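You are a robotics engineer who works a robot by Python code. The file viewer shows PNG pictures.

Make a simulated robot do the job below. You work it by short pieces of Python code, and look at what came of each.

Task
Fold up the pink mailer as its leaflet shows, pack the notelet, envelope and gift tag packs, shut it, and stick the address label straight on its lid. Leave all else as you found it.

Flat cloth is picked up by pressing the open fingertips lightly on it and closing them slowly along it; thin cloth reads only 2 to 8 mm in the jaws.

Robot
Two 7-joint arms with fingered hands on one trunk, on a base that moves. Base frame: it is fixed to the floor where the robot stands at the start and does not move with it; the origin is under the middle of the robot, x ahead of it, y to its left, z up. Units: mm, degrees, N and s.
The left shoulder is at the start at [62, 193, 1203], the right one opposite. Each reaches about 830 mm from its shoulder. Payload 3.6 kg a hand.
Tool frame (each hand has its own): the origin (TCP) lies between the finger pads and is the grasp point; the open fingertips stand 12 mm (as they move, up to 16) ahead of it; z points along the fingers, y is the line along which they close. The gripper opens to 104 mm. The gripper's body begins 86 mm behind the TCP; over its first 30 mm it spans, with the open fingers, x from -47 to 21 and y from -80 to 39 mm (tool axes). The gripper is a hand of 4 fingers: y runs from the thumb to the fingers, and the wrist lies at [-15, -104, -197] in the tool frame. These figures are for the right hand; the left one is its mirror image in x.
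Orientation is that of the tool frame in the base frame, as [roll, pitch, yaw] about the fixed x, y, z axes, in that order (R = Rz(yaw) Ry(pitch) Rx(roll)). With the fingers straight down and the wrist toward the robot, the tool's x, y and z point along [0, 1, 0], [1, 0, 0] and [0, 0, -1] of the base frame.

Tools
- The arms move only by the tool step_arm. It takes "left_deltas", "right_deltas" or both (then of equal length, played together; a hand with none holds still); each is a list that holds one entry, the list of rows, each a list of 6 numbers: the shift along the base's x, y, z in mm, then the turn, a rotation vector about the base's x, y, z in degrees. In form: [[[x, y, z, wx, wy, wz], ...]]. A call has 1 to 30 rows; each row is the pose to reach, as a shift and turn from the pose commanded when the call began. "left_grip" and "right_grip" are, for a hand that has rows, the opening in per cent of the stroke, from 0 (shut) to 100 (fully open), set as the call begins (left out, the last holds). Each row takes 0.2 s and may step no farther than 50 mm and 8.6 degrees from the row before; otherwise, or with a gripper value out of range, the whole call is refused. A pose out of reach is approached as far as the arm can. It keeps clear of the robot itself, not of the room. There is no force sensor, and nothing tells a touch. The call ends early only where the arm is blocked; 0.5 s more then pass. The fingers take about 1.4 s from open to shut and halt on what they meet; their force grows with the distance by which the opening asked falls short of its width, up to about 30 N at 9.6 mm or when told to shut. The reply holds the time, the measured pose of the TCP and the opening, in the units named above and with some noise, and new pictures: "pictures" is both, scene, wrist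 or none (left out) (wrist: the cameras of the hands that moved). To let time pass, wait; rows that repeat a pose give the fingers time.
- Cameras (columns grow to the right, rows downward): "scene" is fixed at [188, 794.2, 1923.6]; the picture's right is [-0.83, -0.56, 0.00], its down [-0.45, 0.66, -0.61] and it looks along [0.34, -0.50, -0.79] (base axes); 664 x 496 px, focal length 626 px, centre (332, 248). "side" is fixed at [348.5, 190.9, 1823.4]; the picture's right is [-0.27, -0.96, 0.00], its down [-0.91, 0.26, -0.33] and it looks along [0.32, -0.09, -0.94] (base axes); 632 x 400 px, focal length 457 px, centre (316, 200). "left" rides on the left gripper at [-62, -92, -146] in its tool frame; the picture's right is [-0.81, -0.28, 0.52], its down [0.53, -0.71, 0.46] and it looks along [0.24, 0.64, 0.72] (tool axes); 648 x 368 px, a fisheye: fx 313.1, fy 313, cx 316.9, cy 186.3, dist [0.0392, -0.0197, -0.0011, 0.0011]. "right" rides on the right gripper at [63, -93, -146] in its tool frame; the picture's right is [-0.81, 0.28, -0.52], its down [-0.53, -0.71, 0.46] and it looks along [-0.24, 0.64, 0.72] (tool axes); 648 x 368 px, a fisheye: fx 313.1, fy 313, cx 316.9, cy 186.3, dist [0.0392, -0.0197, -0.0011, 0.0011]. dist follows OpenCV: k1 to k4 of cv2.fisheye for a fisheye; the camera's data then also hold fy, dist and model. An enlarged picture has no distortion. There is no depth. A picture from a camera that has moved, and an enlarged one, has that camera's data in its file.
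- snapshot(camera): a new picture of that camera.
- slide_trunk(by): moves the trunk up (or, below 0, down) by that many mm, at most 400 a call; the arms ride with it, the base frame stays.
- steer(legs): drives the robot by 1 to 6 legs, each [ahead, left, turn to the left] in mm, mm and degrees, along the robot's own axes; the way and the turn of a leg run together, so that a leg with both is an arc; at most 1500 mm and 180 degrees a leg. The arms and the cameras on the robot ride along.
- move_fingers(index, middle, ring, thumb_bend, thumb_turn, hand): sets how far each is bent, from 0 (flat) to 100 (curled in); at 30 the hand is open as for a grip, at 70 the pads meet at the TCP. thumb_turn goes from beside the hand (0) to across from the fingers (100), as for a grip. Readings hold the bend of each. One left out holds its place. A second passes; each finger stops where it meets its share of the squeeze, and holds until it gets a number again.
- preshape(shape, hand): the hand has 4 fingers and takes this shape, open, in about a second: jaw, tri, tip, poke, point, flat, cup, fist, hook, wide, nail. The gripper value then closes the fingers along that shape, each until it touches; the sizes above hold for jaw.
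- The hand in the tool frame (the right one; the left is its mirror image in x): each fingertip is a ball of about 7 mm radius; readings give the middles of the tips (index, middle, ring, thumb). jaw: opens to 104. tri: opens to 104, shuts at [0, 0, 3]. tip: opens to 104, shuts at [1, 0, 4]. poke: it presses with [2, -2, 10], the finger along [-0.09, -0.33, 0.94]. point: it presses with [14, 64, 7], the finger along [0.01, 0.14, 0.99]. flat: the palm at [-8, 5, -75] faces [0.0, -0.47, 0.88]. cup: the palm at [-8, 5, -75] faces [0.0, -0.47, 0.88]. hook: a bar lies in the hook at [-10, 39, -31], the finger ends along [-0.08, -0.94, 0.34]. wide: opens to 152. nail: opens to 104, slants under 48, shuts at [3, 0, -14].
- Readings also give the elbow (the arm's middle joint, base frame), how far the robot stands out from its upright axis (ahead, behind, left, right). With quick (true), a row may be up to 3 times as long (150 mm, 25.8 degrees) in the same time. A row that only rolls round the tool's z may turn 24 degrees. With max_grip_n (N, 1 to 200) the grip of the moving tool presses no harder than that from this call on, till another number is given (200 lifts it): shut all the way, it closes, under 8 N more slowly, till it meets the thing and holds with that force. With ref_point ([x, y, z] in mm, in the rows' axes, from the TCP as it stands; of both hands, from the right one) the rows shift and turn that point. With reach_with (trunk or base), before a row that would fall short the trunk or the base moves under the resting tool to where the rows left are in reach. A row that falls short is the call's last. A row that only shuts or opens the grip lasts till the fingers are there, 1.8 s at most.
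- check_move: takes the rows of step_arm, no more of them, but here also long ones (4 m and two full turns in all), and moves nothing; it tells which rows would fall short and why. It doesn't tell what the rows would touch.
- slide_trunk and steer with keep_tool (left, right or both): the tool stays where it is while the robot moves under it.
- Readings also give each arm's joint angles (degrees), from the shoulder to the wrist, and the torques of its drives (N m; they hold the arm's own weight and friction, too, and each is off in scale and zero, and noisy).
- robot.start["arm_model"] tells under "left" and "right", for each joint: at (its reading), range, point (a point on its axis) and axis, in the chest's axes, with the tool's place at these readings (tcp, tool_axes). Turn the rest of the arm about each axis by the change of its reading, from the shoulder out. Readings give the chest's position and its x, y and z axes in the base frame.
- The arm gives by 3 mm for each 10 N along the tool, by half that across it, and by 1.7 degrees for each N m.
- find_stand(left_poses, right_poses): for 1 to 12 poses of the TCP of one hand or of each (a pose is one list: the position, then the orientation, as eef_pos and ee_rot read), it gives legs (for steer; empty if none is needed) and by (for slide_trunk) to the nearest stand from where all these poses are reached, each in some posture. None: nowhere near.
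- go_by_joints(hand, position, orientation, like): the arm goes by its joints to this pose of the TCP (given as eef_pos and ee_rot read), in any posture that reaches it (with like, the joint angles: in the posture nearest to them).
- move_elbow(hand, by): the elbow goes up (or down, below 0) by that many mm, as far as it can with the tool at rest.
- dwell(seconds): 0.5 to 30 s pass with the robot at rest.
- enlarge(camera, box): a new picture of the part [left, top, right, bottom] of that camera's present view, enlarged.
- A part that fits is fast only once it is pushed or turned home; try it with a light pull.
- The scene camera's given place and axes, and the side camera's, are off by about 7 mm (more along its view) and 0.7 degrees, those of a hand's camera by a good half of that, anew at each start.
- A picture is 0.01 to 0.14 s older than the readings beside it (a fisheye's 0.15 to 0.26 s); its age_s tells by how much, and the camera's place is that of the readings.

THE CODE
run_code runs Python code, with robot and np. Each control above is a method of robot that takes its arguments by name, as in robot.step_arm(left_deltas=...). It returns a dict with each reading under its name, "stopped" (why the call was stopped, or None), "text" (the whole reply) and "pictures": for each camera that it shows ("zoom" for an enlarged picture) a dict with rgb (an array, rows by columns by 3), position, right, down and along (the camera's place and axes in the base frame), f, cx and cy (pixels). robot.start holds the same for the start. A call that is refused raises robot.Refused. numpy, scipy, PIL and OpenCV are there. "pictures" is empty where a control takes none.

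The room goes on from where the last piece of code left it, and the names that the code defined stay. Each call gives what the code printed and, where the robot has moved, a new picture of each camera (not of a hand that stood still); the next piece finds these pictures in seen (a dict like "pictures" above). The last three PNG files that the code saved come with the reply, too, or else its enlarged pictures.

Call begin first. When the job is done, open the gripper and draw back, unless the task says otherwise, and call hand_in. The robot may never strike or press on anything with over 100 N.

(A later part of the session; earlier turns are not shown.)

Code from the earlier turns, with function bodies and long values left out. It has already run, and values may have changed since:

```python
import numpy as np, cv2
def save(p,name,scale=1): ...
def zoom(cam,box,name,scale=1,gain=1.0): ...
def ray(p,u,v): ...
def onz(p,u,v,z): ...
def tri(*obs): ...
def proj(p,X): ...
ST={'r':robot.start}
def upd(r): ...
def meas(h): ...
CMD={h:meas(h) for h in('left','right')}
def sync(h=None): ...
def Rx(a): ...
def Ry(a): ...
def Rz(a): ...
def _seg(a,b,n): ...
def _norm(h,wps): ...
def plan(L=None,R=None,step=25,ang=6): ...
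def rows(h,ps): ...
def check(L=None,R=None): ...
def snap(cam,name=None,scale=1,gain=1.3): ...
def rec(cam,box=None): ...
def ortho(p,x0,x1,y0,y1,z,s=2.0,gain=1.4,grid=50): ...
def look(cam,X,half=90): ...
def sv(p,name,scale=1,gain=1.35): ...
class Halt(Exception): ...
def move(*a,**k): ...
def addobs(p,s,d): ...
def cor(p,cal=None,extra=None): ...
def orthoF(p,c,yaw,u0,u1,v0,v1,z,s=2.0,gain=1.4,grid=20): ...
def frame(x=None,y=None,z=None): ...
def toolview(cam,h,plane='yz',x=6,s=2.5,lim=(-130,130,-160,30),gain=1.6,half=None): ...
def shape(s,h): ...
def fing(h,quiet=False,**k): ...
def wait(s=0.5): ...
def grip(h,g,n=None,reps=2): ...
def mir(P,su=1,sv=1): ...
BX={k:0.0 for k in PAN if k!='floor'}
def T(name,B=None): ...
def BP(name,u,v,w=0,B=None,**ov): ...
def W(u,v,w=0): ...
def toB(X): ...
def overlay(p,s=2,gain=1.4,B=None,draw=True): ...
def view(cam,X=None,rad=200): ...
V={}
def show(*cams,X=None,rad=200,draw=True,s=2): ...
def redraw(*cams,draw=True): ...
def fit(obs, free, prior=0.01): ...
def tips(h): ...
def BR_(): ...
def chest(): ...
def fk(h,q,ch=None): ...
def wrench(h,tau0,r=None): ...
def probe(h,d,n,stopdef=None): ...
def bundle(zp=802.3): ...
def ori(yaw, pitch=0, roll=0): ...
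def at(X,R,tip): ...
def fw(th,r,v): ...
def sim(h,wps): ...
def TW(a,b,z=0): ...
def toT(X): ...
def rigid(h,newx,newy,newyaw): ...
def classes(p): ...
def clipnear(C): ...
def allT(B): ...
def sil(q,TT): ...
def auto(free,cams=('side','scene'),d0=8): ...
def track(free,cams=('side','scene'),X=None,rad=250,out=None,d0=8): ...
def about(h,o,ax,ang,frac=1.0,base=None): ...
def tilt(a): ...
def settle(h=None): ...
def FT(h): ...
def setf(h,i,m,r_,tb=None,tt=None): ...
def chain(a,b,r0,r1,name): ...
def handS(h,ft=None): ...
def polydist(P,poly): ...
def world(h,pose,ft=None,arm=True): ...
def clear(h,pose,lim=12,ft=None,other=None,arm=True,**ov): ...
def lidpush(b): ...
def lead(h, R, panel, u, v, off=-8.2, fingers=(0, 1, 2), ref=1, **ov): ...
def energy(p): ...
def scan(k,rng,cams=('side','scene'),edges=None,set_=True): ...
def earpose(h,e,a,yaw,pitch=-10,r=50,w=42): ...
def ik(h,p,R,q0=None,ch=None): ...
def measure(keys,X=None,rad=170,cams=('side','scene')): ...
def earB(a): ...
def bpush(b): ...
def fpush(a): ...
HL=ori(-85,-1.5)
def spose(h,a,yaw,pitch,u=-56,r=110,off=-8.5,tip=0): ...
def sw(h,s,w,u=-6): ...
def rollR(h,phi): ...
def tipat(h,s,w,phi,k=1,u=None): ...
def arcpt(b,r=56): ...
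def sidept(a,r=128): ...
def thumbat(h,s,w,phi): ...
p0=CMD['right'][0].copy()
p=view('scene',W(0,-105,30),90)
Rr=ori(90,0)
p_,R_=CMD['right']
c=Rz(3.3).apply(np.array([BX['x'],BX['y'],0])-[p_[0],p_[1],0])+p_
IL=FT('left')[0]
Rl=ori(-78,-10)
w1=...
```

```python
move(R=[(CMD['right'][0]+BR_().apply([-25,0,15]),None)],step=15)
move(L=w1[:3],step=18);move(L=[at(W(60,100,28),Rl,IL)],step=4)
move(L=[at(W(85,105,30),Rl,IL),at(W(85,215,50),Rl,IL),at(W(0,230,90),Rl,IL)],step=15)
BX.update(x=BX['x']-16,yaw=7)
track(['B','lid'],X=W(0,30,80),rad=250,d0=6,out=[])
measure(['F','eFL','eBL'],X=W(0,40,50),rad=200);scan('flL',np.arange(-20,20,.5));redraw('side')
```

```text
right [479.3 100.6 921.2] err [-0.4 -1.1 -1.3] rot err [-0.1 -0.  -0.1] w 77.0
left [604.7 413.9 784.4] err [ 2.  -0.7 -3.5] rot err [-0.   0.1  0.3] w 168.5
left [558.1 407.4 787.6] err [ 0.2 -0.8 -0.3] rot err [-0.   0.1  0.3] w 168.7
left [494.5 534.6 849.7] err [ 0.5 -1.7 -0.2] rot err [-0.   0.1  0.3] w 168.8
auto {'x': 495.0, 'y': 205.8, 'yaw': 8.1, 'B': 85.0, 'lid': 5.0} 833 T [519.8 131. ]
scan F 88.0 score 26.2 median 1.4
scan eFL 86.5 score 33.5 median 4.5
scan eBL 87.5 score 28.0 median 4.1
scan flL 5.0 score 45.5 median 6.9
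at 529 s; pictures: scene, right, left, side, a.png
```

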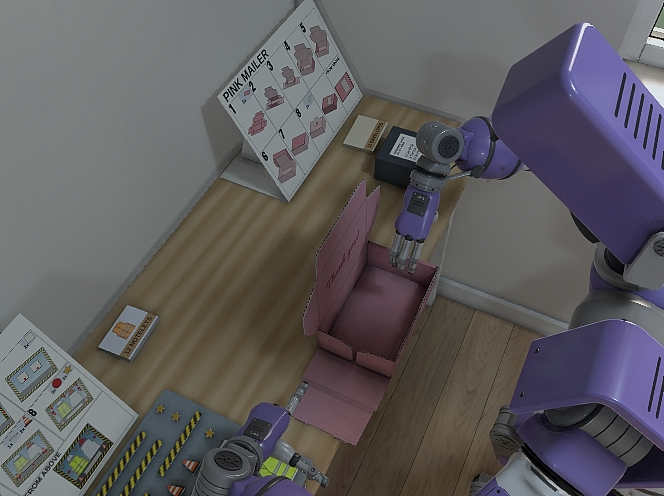

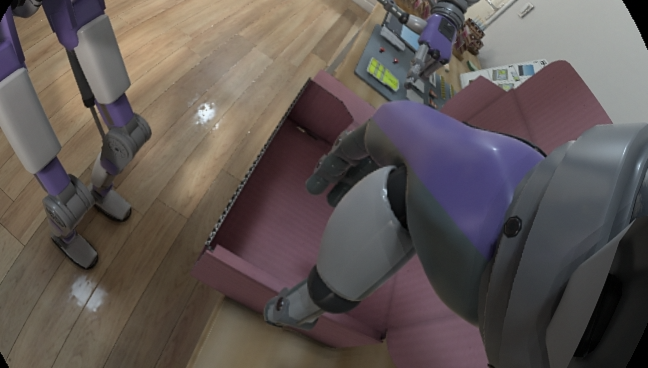

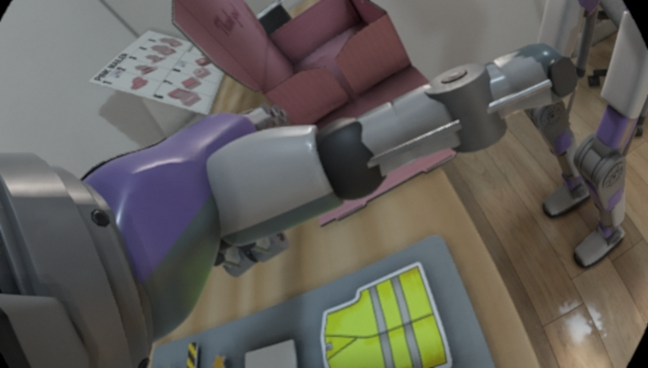

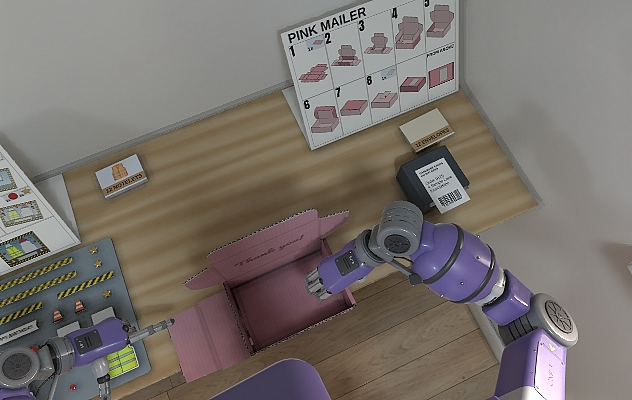

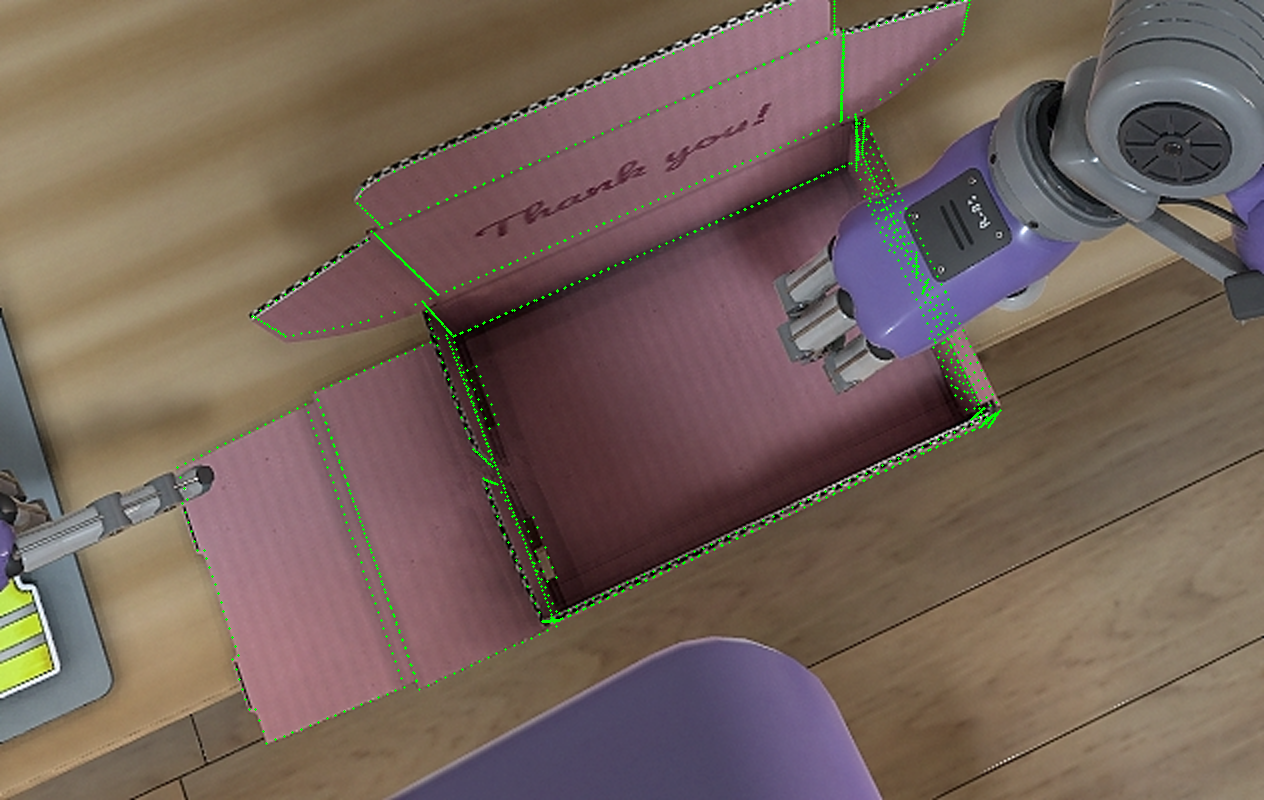

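```python
shape('jaw','right');r=grip('right',48,200,reps=4);settle('right')
HR=ori(85,-0.5);holdR=(W(-10,-49,10),HR)
clear('right',holdR,10)
move(R=[(holdR[0]+[0,0,100],HR),(holdR[0]+[0,0,5],HR)],step=14);move(R=[(holdR[0]-[0,0,10],HR)],step=5);print(toB(tips('right')))
wE=[earpose('left','eFL',a,-80) for a in(65,85,105,65)]+[earpose('left','eBL',a,-85) for a in(65,85,105,120,136,105,65)]
clear('left',wE[-3],15,other=CMD['right'],eBL=136)
move(L=wE[:1],step=15);move(L=wE[1:],step=7)
move(L=[at(W(-20,230,70),ori(-70,-10),IL)],step=15)
measure(['F','eFL','eBL'],X=W(0,40,50),rad=200);scan('B',np.arange(75,95,.25),edges=['eBL']);scan('lid',np.arange(-10,15,.25),edges=['tuck']);scan('flL',np.arange(-20,20,.5));redraw('side')
print(toB(BP('flL',213,169)))
```

```text
jaw [32.0, 30.0, 31.0, 34.0, 98.0] [[5.5, 58.3, 3.2], [-11.5, 59.2, 4.4], [-28.6, 58.1, 0.6], [-0.4, -58.4, 2.4]] 95.5
right w 48.1 [51.0, 51.0, 51.0, 53.0, 100.0] [[6.0, 32.0, 4.3], [-11.3, 31.5, 3.7], [-28.2, 33.6, -0.9], [0.1, -32.9, 2.2]] 
right [51.0, 51.0, 51.0, 53.0, 100.0] [[6.0, 32.0, 4.3], [-11.3, 31.5, 3.7], [-28.2, 33.6, -0.9], [0.1, -32.9, 2.2]]
floor:index3 -2 | floor:middle3 -2 | floor:thumb3 -1 | table:index3 0 | floor:ring3 3 | inR:thumb1 7 | brR:thumb1 9
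right [491.2 156.6 816.4] err [-0.8  0.7 -0.1] rot err [-0.   0.2 -0. ] w 48.4
right [492.1 159.2 814.1] err [ 0.1  3.3 12.6] rot err [-0.  -0.   0.1] w 50.4
[[-13.2 -15.1   9.5]
 [  4.6 -15.    9.1]
 [ 21.5 -14.7  13.8]
 [-13.4 -81.3  10.5]]
eBL:index3 -0 | eBL:index2 10 | flL:ring1 15 | flL:palm 15
left [421.7 432.9 803.1] err [-0.3 -0.4 -1.3] rot err [ 0.1 -0.2 -0.2] w 168.8
left [503.9 443.6 805.3] err [ 1.1 -1.3 -1.1] rot err [-0.1 -0.2  0.4] w 168.7
left [409.8 515.  828.9] err [-0.2 -1.6 -1. ] rot err [ 0.  -0.4  0.2] w 168.8
scan F 88.0 score 26.5 median 1.4
scan eFL 93.5 score 33.0 median 4.9
scan eBL 91.5 score 28.6 median 4.4
scan B 87.25 score 29.7 median 25.6
scan lid 1.5 score 44.0 median 2.3
scan flL 5.0 score 45.4 median 7.1
[ 75.5 168.8 137. ]
at 552 s; pictures: scene, right, left, side, a.png
```

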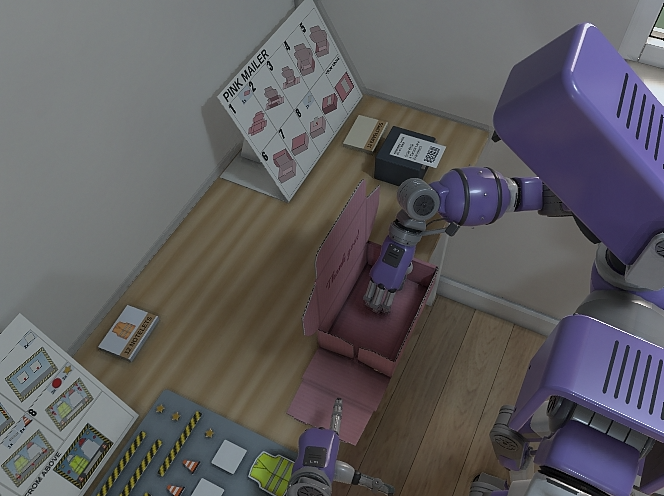

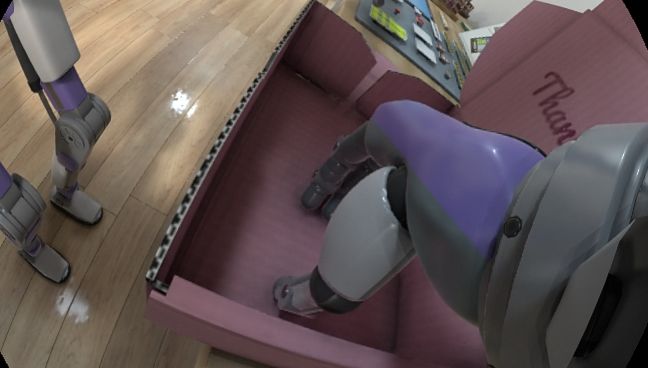

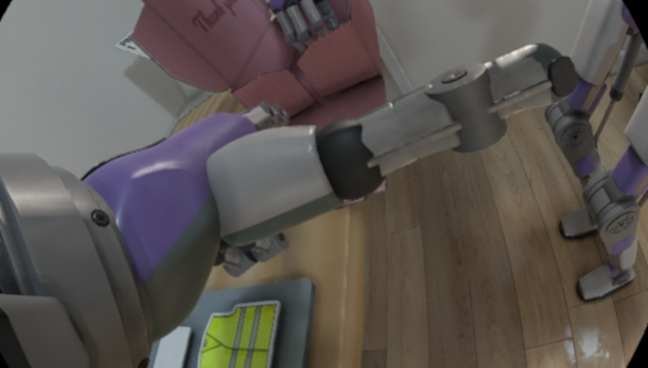

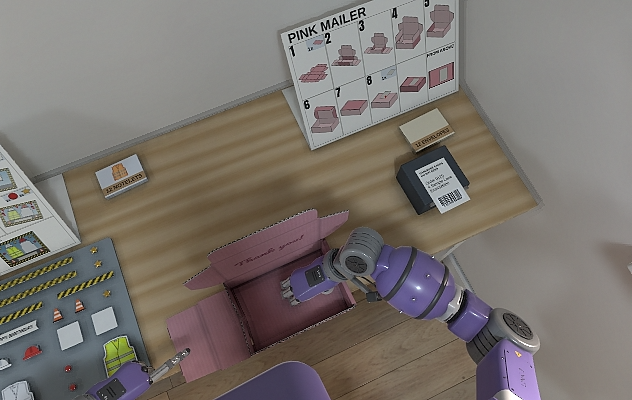

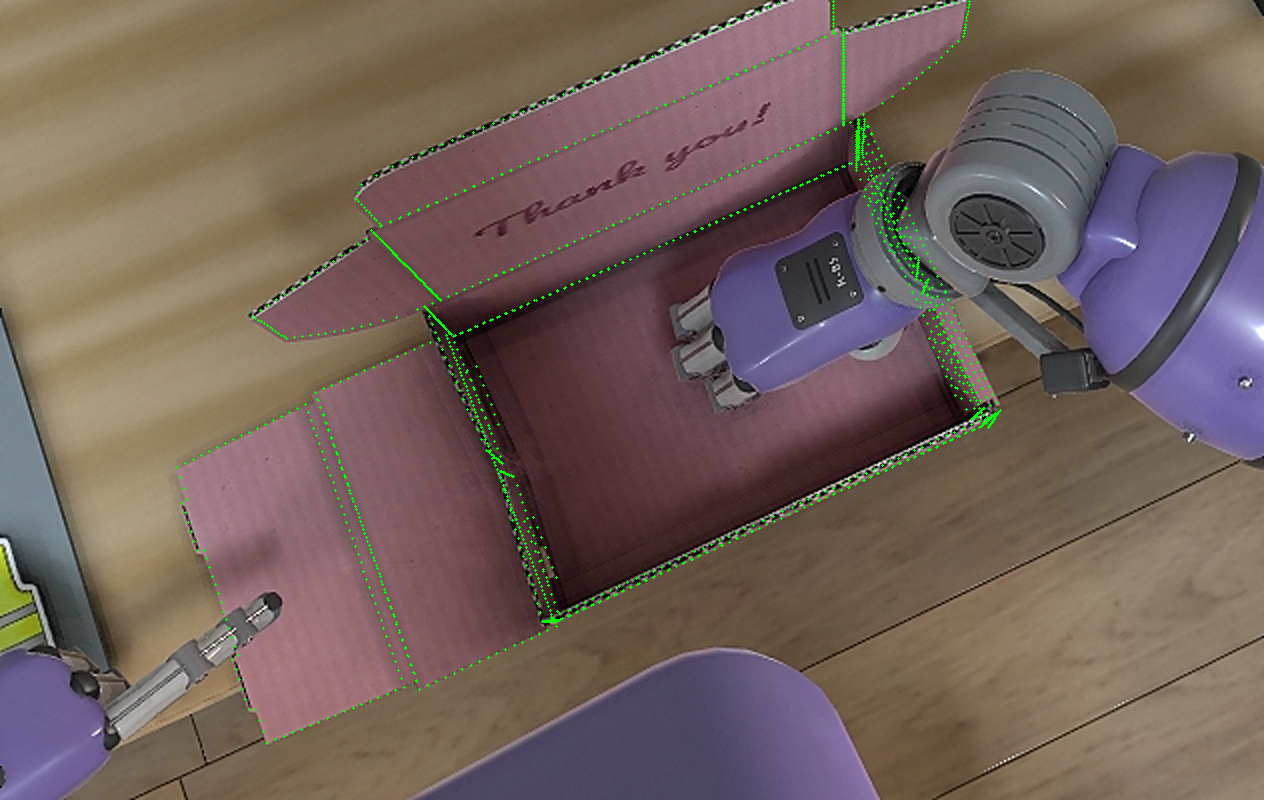

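```python
Rl=ori(-55,-10)
w0=[at(W(40,175,150),Rl,IL),at(W(62,158,155),Rl,IL),at(W(73,158,155),Rl,IL)]
move(L=w0[:1],step=18);move(L=w0[1:],step=4);wait(0.5);move(L=w0[:1],step=12)
for c in('side','scene'): V[c]=view(c,W(20,30,100),210)
scan('lid',np.arange(-10,15,.25),edges=['tuck']);scan('flL',np.arange(-20,20,.5));print(toB(BP('flL',213,169)))
R0=ori(-42,-20)
w1=[at(W(-60,250,100),ori(-50,-12),IL),at(W(-120,270,60),ori(-45,-15),IL),at(W(-105,270,-12),R0,IL),at(W(-59,228,-14),R0,IL)]
w2=[spose('left',a,-42-a*0.45,-20+a*0.1,u=-59+max(0,a-10)*0.3) for a in(3,10,20,30,40,50,60,72)]
for w in w1: clear('left',w,15)
for w,a in zip(w2,(3,10,20,30,40,50,60,72)): clear('left',w,15,SL=a)
r=robot.check_move(left_deltas=[rows('left',w1+w2)]);print(r['text'])
```

```text
left [456.4 457.5 908.5] err [ 0.4 -1.7 -1.4] rot err [ 0.1 -0.3  0.3] w 168.8
left [491.7 446.7 913.2] err [ 0.6 -0.4 -1.7] rot err [ 0.1 -0.2  0.3] w 168.6
left [457.6 459.7 909.6] err [ 1.6  0.5 -0.3] rot err [ 0.2 -0.4  0.2] w 168.9
scan lid 0.25 score 44.7 median 2.4
scan flL 2.5 score 45.4 median 7.0
[ 79.6 168.9 137. ]
free
free
free
inL:index2 -0 | inL:index3 2 | inL:index1 6 | table:index3 8
inL:index2 -6 | inL:index3 -4 | inL:index1 6 | table:index3 9
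inL:index2 -4 | inL:index3 -3 | inL:index1 4 | table:index3 13
inL:index2 -2 | inL:index3 -1 | inL:index1 0
inL:index3 0 | inL:index2 1 | inL:index1 3
inL:index3 0 | inL:index2 4 | inL:index1 9
inL:index3 0 | inL:index2 6
inL:index3 0 | inL:index2 8
inL:index3 0 | inL:index2 11
every row is in reach
left fingertips at the last pose, as now bent (base frame): [[432.0, 358.0, 902.0], [408.0, 465.0, 912.0], [420.0, 475.0, 916.0], [282.0, 460.0, 934.0]]
at 558 s; pictures: scene, left, side, 636_zoom.png, 638_zoom.png
```

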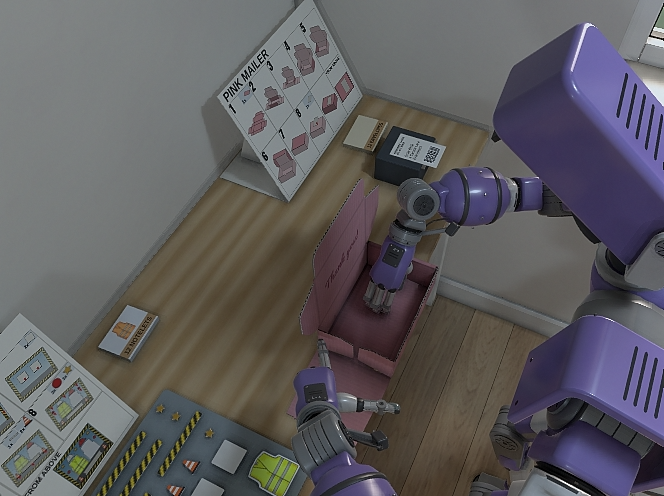

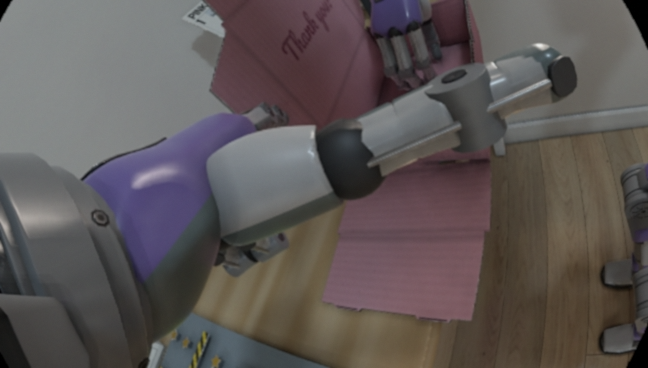

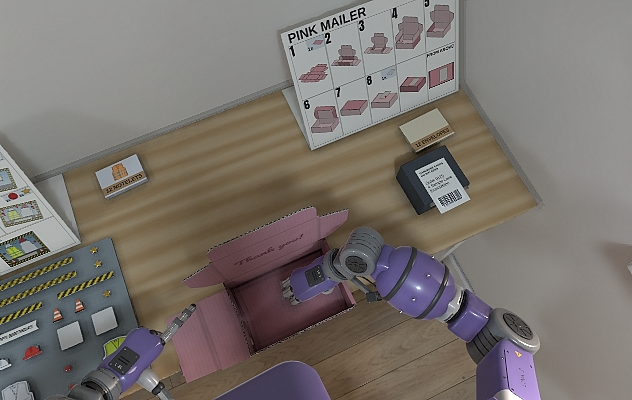

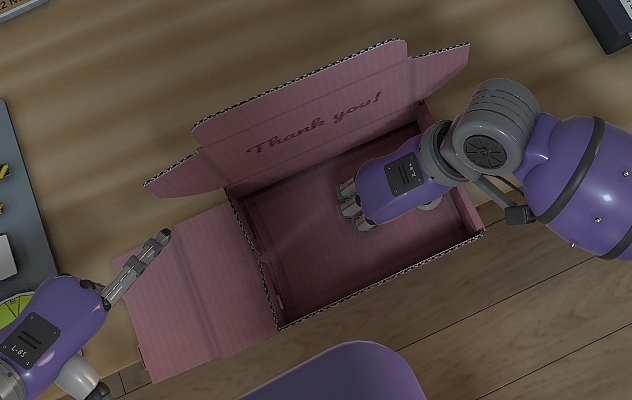

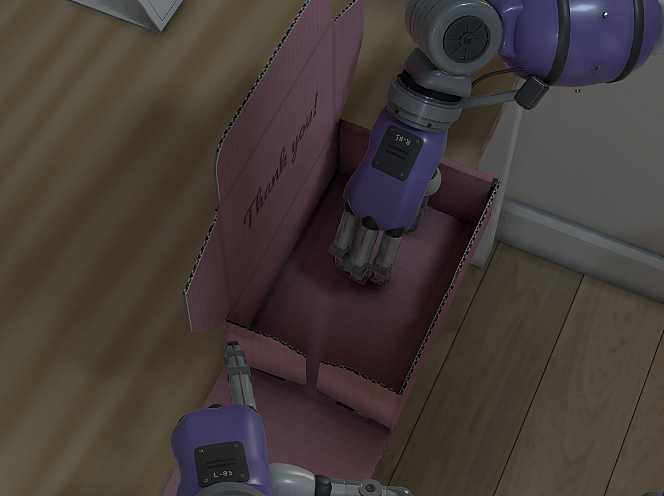

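```python
move(L=w1[:3],step=20);move(L=w1[3:],step=8);move(L=w2,step=8)
move(L=[spose('left',55,-75,-14,u=-30,r=112)],step=8)
setf('left',25,27,24,70,100)
wa=[tipat('left',*sidept(a),20) for a in(50,60,70,80,90)]
wb=[tipat('left',*arcpt(b),20) for b in(15,30,45,60,75,90)]
clear('left',wb[-1],12,other=CMD['right'],SL=90,brL=45,inL=45)
r=robot.check_move(left_deltas=[rows('left',wa+wb)]);print(r['text']);assert 'every row' in r['text']
TH=FT('left')[3].copy()
move(L=wa,step=7);move(L=wb[:3],step=6)
BX.update(SL=90,brL=24,inL=24)
show('side','right',X=W(0,90,70),rad=130)
```

```text
left [292.  514.3 731.6] err [ 1.2  0.3 -1.1] rot err [-0.  -0.4  0.2] w 168.9
left [342.5 477.8 728.9] err [ 0.2 -1.1 -1.8] rot err [ 0.2 -0.3  0.1] w 168.8
left [405.6 444.1 858.3] err [-1.2  0.  -0.5] rot err [-0.1 -0.2  0.3] w 168.2
left [411.6 464.  849.6] err [-0.8 -1.1 -2. ] rot err [-0.2  0.   0.4] w 169.7
left [20.0, 27.0, 24.0, 71.0, 100.0] [[-6.6, 73.3, -3.3], [11.8, 64.9, 3.1], [29.2, 68.3, -2.5], [-0.3, -6.5, 3.2]]
inL:middle3 -2 | SL:thumb3 -1 | inL:ring3 4 | eFL:thumb3 7 | brL:thumb3 7 | inL:index3 7 | eBL:thumb3 11
every row is in reach
left fingertips at the last pose, as now bent (base frame): [[473.0, 256.0, 891.0], [491.0, 264.0, 882.0], [508.0, 266.0, 889.0], [469.0, 329.0, 857.0]]
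left [460.1 389.3 909.5] err [-0.3 -1.7 -0.7] rot err [-0.2 -0.1  0.3] w 59.3
left [467.2 344.6 899.7] err [ 0.4 -1.9 -1.9] rot err [-0.4 -0.2  0.1] w 59.2
at 585 s; pictures: scene, left, side, a.png, b.png
```

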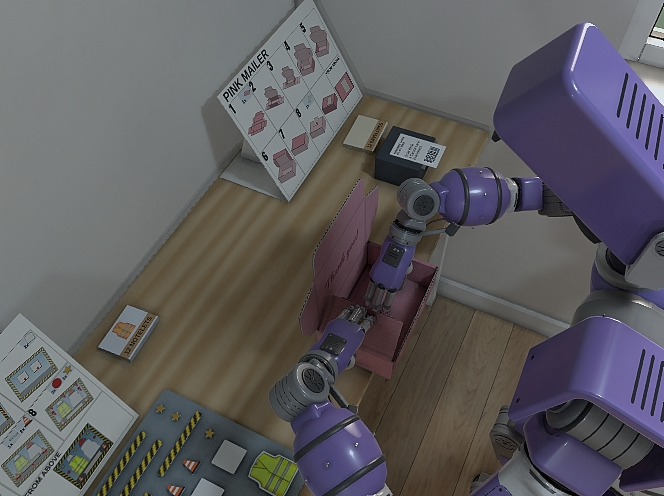

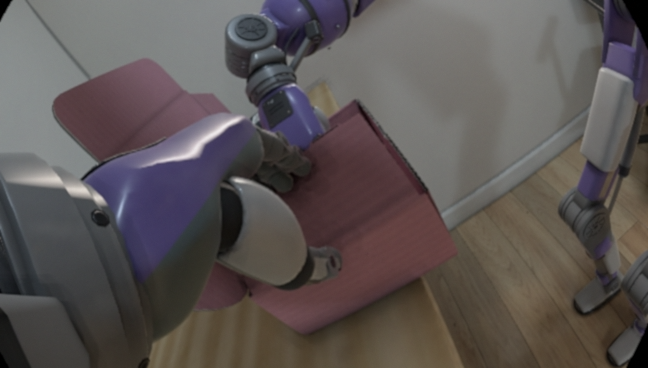

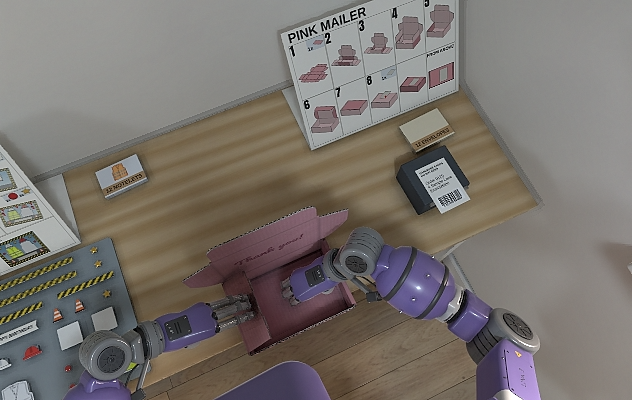

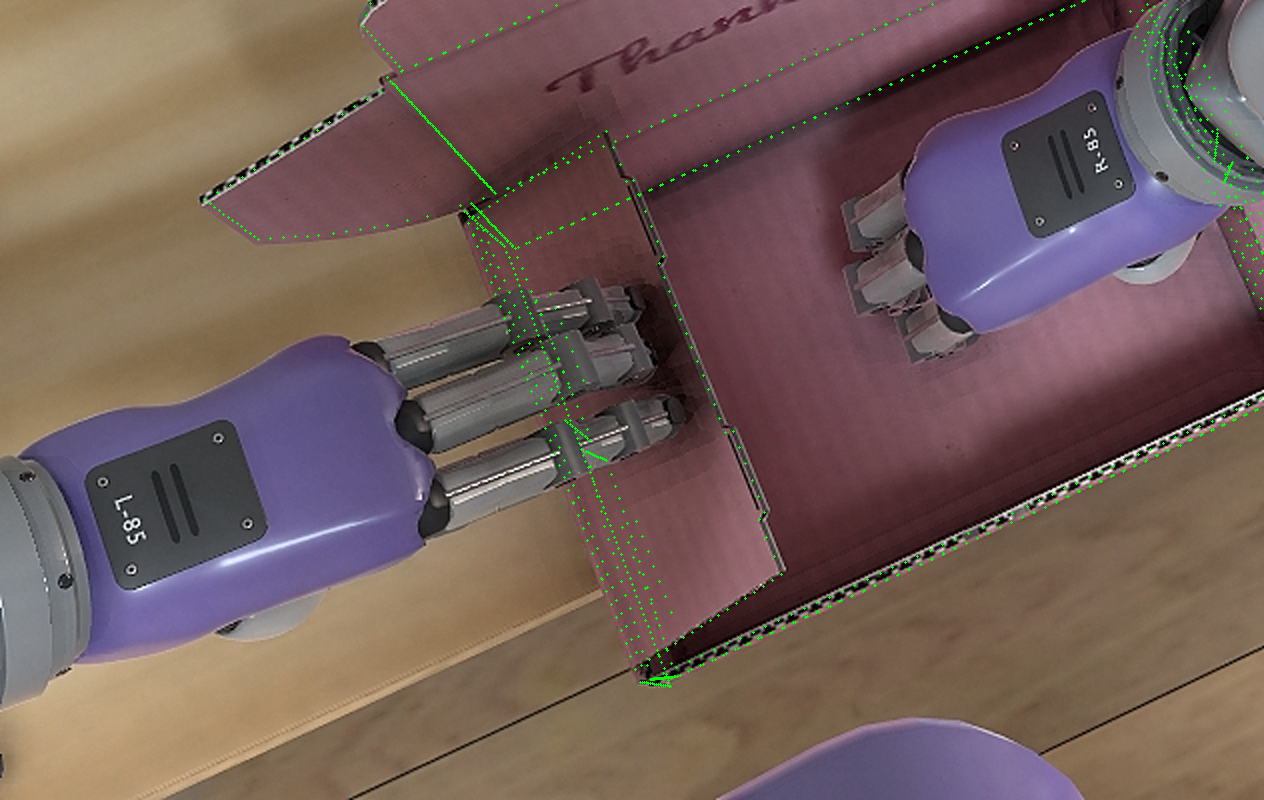

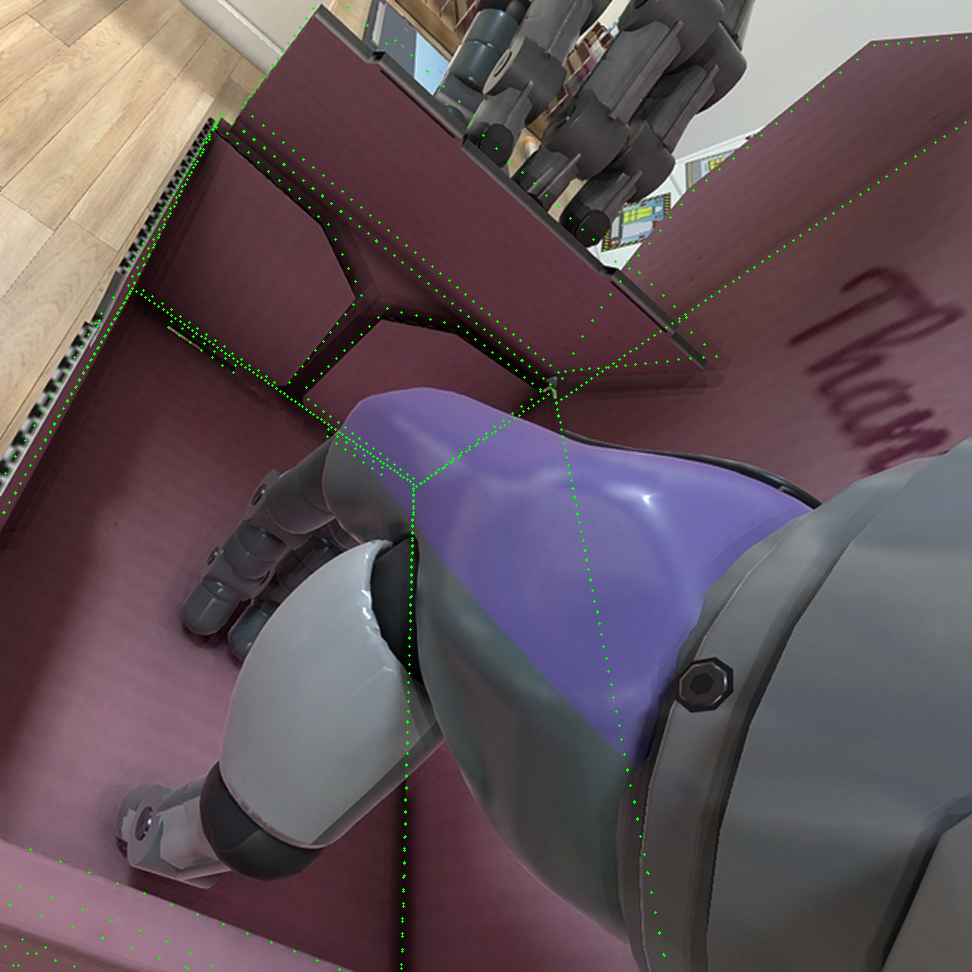

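```python
TH=np.array([-0.3,-6.5,3.2])
move(L=[tipat('left',*arcpt(60),20),thumbat('left',-15,70,20),thumbat('left',-11,57,20),thumbat('left',-10,46,20),thumbat('left',-9.5,30,20)],step=5)
print(toB(tips('left')))
setf('left',40,41,40);print(toB(tips('left')))
move(L=[thumbat('left',-9.5,20,4)],step=4,ang=2.5);print(toB(tips('left')))
setf('left',58,58,58);print(toB(tips('left')),toB(CMD['left'][0]))
BX.update(brL=82,inL=82)
show('right',X=W(-10,95,35),rad=90,draw=False)
```

```text
left [468.6 325.2 834.3] err [-1.1 -0.7 -2.4] rot err [-0.3 -0.   0.2] w 59.5
[[-14.9  59.2  57.1]
 [  4.2  57.7  54.4]
 [ 19.5  58.7  58.5]
 [ -9.1 127.6  27.2]]
left [39.0, 41.0, 40.0, 74.0, 100.0] [[-6.9, 48.3, 4.0], [11.9, 45.2, 3.7], [28.4, 46.8, -0.1], [-0.2, -8.3, 4.1]]
[[-14.6  74.4  45.5]
 [  4.2  77.5  44.7]
 [ 20.7  77.3  48.9]
 [ -7.9 127.5  25.8]]
left [469.9 323.  823.1] err [-0.  -1.7 -2. ] rot err [-0.1 -0.1  0.1] w 36.1
[[-12.6  75.9  20.9]
 [  3.6  76.4  18.8]
 [ 20.2  72.9  25.1]
 [ -7.9 127.4  18.1]]
left [55.0, 56.0, 56.0, 72.0, 100.0] [[-8.3, 26.5, 3.6], [10.1, 26.0, 2.2], [26.9, 26.3, 0.0], [0.1, -10.3, 4.4]]
[[-15.6  93.1  20. ]
 [  2.8  93.8  21.3]
 [ 19.6  93.7  23.5]
 [ -7.3 129.8  16.5]] [ -8.  121.2  23.6]
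at 600 s; pictures: scene, left, side, a.png
```

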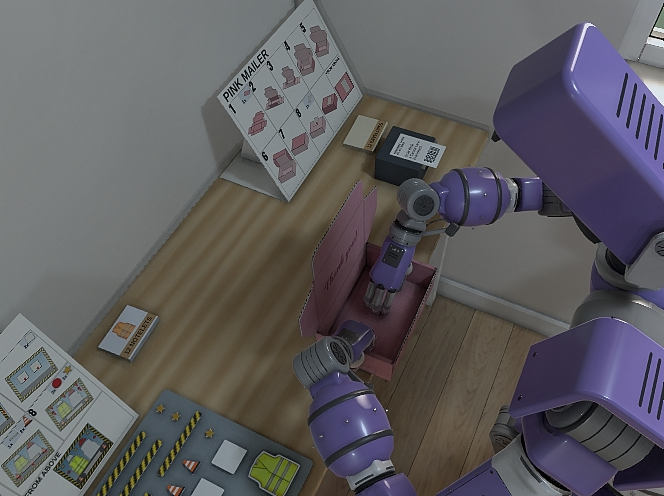

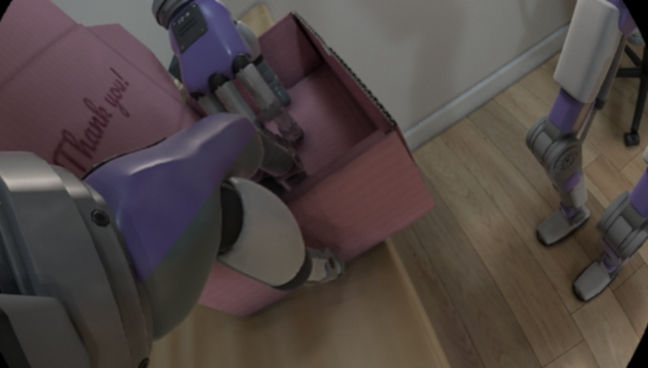

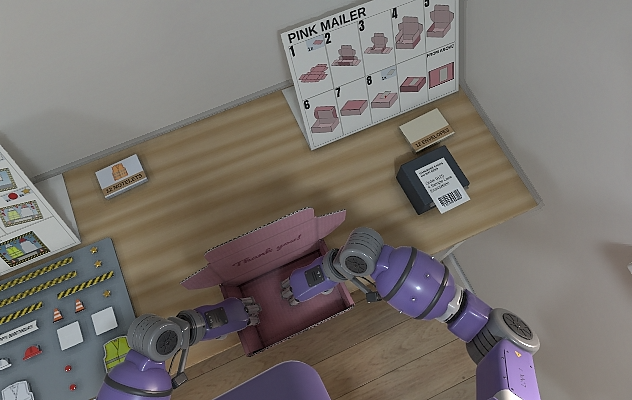

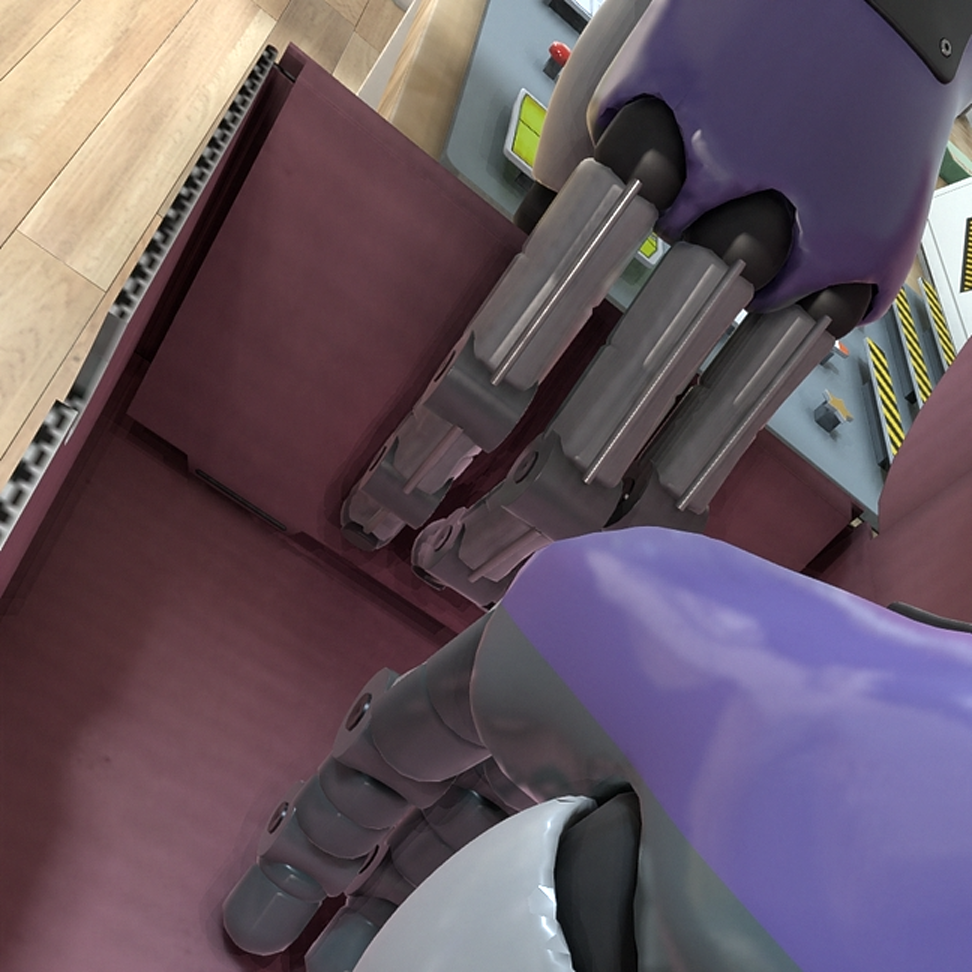

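```python
move(L=[(W(-8,118,26),None)],step=4)
grip('left',0,15,reps=4);wait(1);print(toB(tips('left')))
grip('left',0,25,reps=4);wait(1);print(toB(tips('left')),meas('left')[0]-CMD['left'][0])
p=view('right',W(-40,108,5),30);sv(p,'a.png',1.0,2.5)
```

```text
left [470.5 323.1 824.5] err [ 0.1  1.6 -3. ] rot err [-0.   0.   0.1] w 21.7
left w 18.5 [56.0, 56.0, 57.0, 71.0, 100.0] [[-5.4, 25.1, 4.8], [11.5, 26.3, 2.5], [26.8, 26.0, -0.3], [-0.2, -10.1, 5.1]] 
[[-12.7  94.5  20.5]
 [  3.4  95.   21.8]
 [ 19.5  93.9  25.6]
 [ -7.5 129.6  17.7]]
left w 16.6 [59.0, 59.0, 59.0, 73.0, 100.0] [[-6.2, 21.8, 3.3], [11.5, 22.8, 1.7], [27.9, 22.1, -0.7], [0.6, -7.7, 3.5]] 
[[-13.   98.4  20. ]
 [  4.2  99.   20.4]
 [ 21.1  98.5  24. ]
 [ -6.3 127.8  17.8]] [ 0.8  2.5 -4.2]
at 605 s; pictures: scene, left, side, a.png
```

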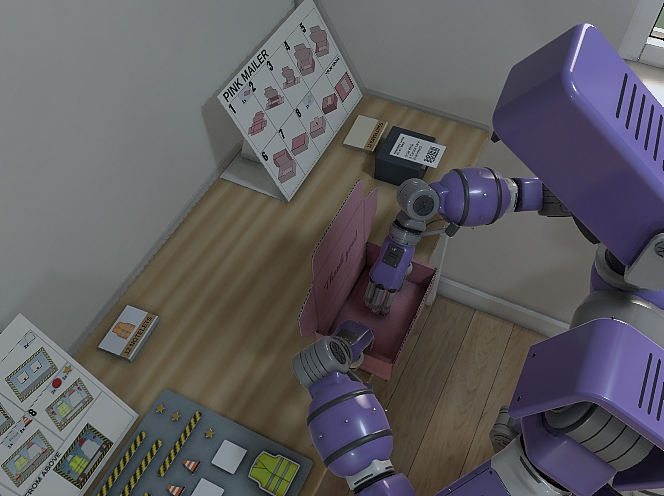

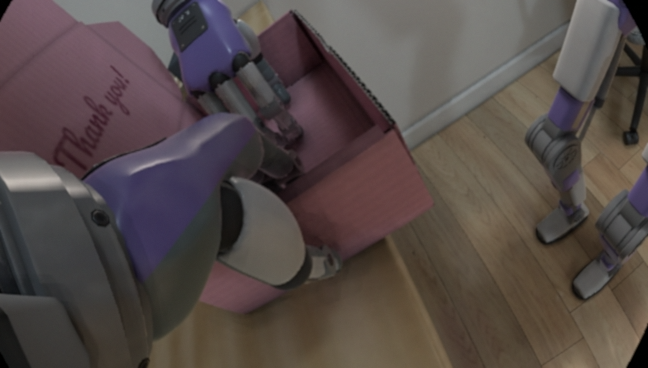

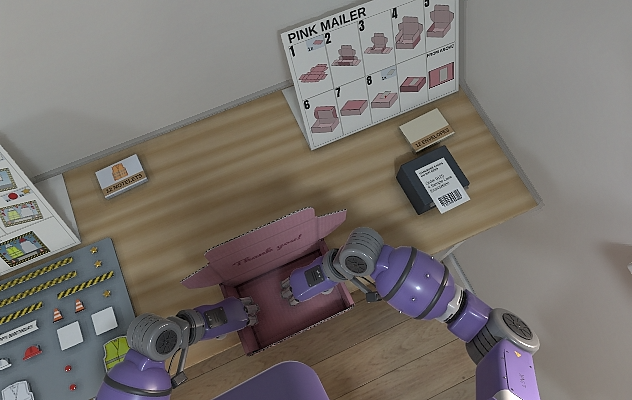

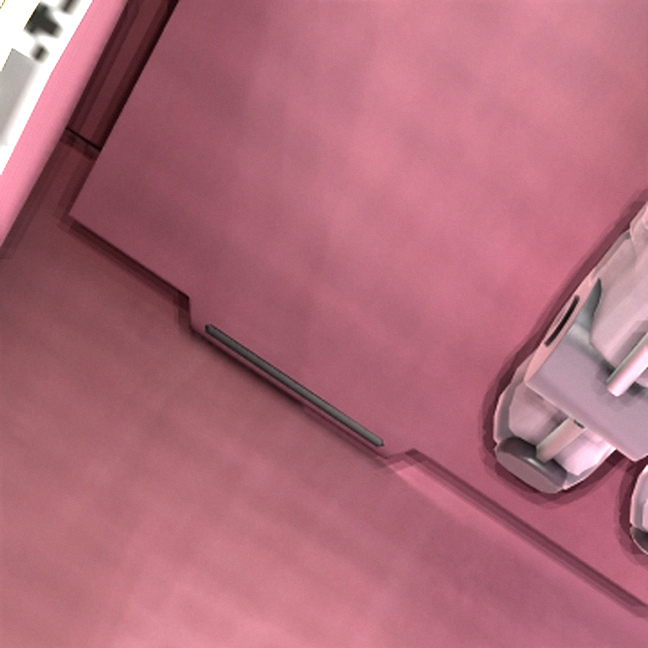

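```python
print(BX)
print(meas('left'), meas('right'))
print({k:(v if not hasattr(v,'shape') else v.shape) for k,v in ST['r'].items() if k not in ('pictures','text')})
p=view('right',W(-40,108,5),40);sv(p,'a.png',1,2.5)
p=view('side',W(0,0,40),220);sv(p,'b.png',1,1.5)
import inspect
```

```text
{'F': 88.0, 'B': 87.25, 'lid': 0.25, 'tuck': 0.0, 'eFL': 93.5, 'eBL': 91.5, 'flL': 2.5, 'SL': 90, 'brL': 82, 'inL': 82, 'eFR': 90, 'eBR': 90, 'flR': 0.5, 'SR': 90, 'brR': 90, 'inR': 90, 'x': 494.986712721358, 'y': 205.79173778765784, 'yaw': 8.129555125948988, 'z': 801.5, 'pitch': 0.0, 'roll': 0.0}
(array([471.2, 324. , 823.3]), Rotation.from_matrix(array([[ 1. ,  0.1,  0. ],
                            [ 0.1, -1. , -0.1],
                            [-0. ,  0.1, -1. ]]))) (array([493.1, 161. , 814.8]), Rotation.from_matrix(array([[-1. , -0.1,  0. ],
                            [-0.1,  1. ,  0. ],
                            [-0. ,  0. , -1. ]])))
{'stopped': None, 'time_s': 604.6, 'left_eef_pos': [471.2, 324.0, 823.3], 'left_ee_rot': [176.1, 0.0, 8.3], 'left_width': 16.7, 'left_shape': 'jaw', 'left_bend': [59.0, 60.0, 59.0, 73.0, 100.0], 'left_fingertips': [[-6.2, 21.8, 3.3], [11.0, 21.3, 2.9], [27.9, 22.1, -0.7], [0.6, -7.7, 3.5]], 'left_joint angles': [47.3, 34.1, -39.7, 100.7, 73.8, -72.1, -53.2], 'left_joint torques': [9.65, -0.62, 4.62, 4.57, 2.05, 2.3, 0.06], 'left_elbow': [214.9, 575.3, 994.9], 'right_eef_pos': [493.1, 161.0, 814.8], 'right_ee_rot': [179.3, 0.3, -177.0], 'right_width': 49.8, 'right_shape': 'jaw', 'right_bend': [51.0, 51.0, 51.0, 50.0, 100.0], 'right_fingertips': [[6.1, 31.7, 3.5], [-11.3, 31.7, 2.7], [-28.2, 33.6, -0.9], [1.3, -31.5, 1.9]], 'right_joint angles': [43.9, 35.8, -36.1, 102.1, 70.0, -72.9, -51.2], 'right_joint torques': [0.39, 5.83, -0.76, -1.49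, -1.63, -1.07, -0.29], 'right_elbow': [295.9, -136.3, 991.3], 'trunk travel left (down, up)': [-457.0, 80.0], 'robot x, y, heading': [74.8, 201.3, 7.9], 'stands out': [474.0, 260.0, 431.0, 438.0], 'chest position': [108.5, 207.7, 1235.2], 'chest axes': [[0.9169, 0.1242, -0.3792], [-0.1346, 0.9909, -0.0009], [0.3757, 0.0519, 0.9253]]}
at 605 s; pictures: a.png, b.png
```

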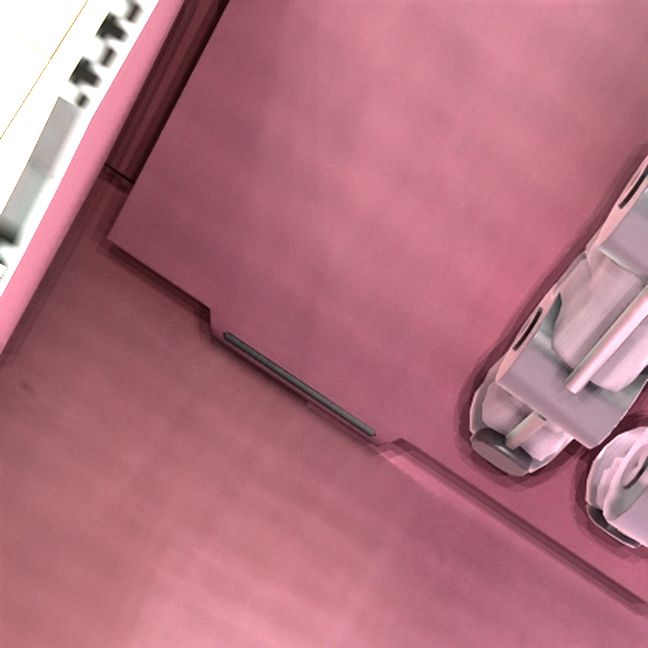

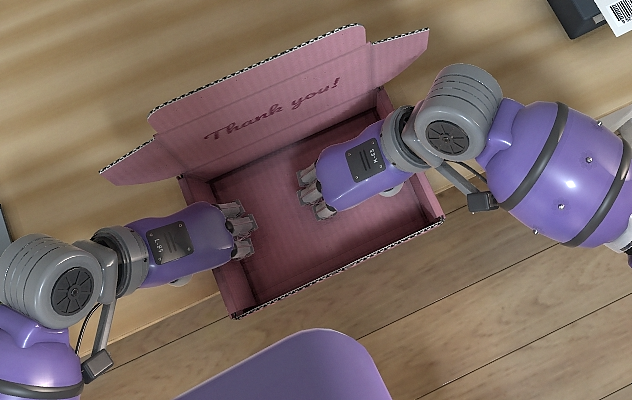

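```python
grip('left',0,200,reps=6)
print([np.round(toB(t),1) for t in tips('left')])
p=view('right',W(-40,108,5),40);sv(p,'a.png',1,2.5)
```

```text
left w 12.0 [64.0, 64.0, 63.0, 70.0, 100.0] [[-7.3, 17.3, 2.4], [10.2, 18.4, 0.6], [27.3, 17.7, 0.0], [1.7, -2.1, 2.0]] 
[array([-14.5, 104.1,  18.5]), array([  3. , 103.2,  20.3]), array([ 20.1, 104. ,  20.9]), array([ -5.6, 123.5,  17.7])]
at 607 s; pictures: scene, left, side, a.png
```

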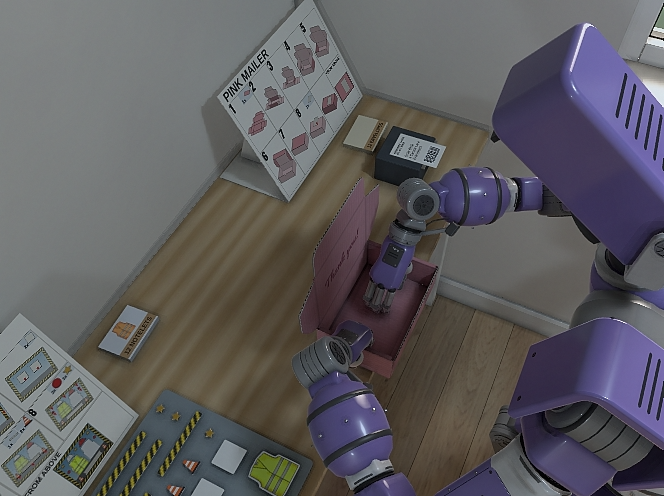

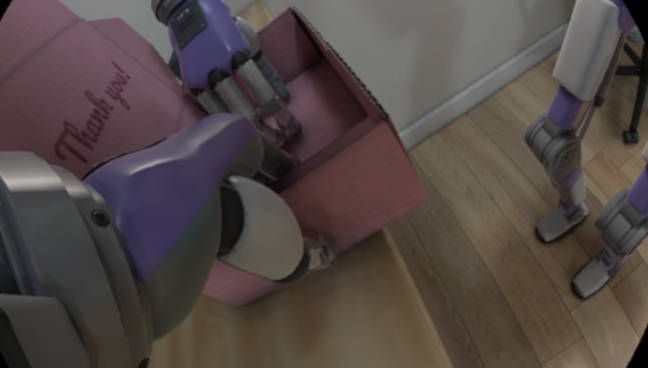

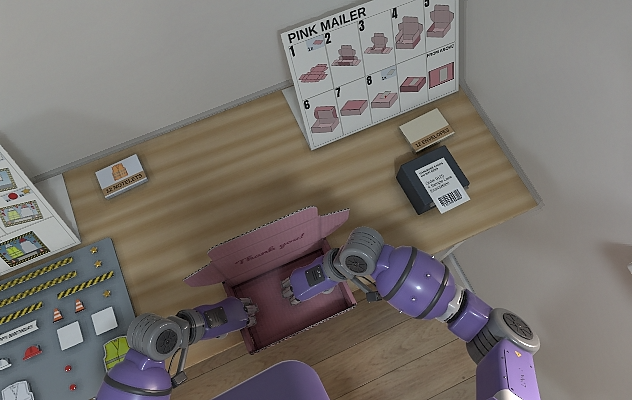

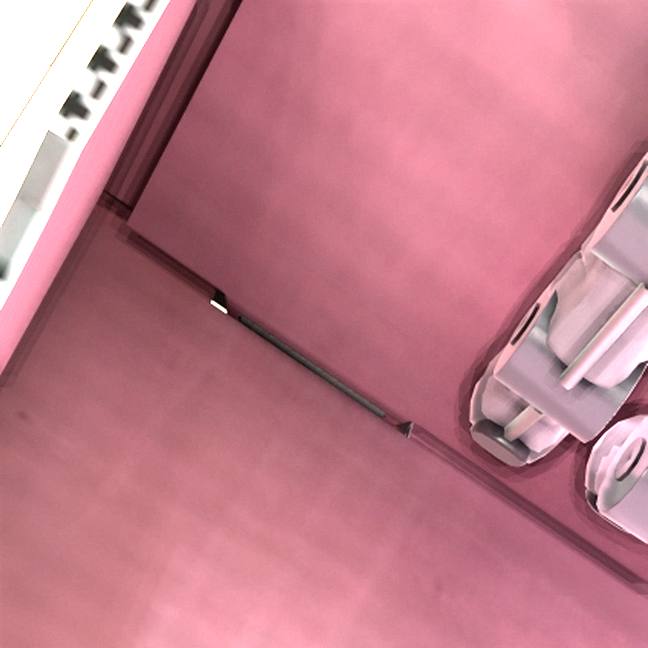

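```python
p0,R0=CMD['left']
print(toB(p0))
move(L=[(p0+np.array([0,0,-6.]),R0)],step=3)
wait(1.0)
print([np.round(toB(t),1) for t in tips('left')],ST['r']['left_width'],toB(meas('left')[0]))
p=view('right',W(-40,108,5),40);sv(p,'a.png',1,2.5)
p=view('right',W(40,108,5),50);sv(p,'b.png',1,2.5)
p=view('side',W(0,110,30),100);sv(p,'c.png',1.5,2)
```

```text
[ -8. 118.  26.]
left [470.5 325.  820.8] err [ 0.1  3.5 -0.7] rot err [ 0.3 -0.2  0.3] w 11.5
[array([-11.2, 104.8,  18.1]), array([  4.5, 102.5,  20.7]), array([ 22.3, 102.9,  21.1]), array([ -4.1, 122.8,  17.9])] 11.5 [ -5.8 120.8  20. ]
at 609 s; pictures: scene, side, a.png, b.png, c.png
```

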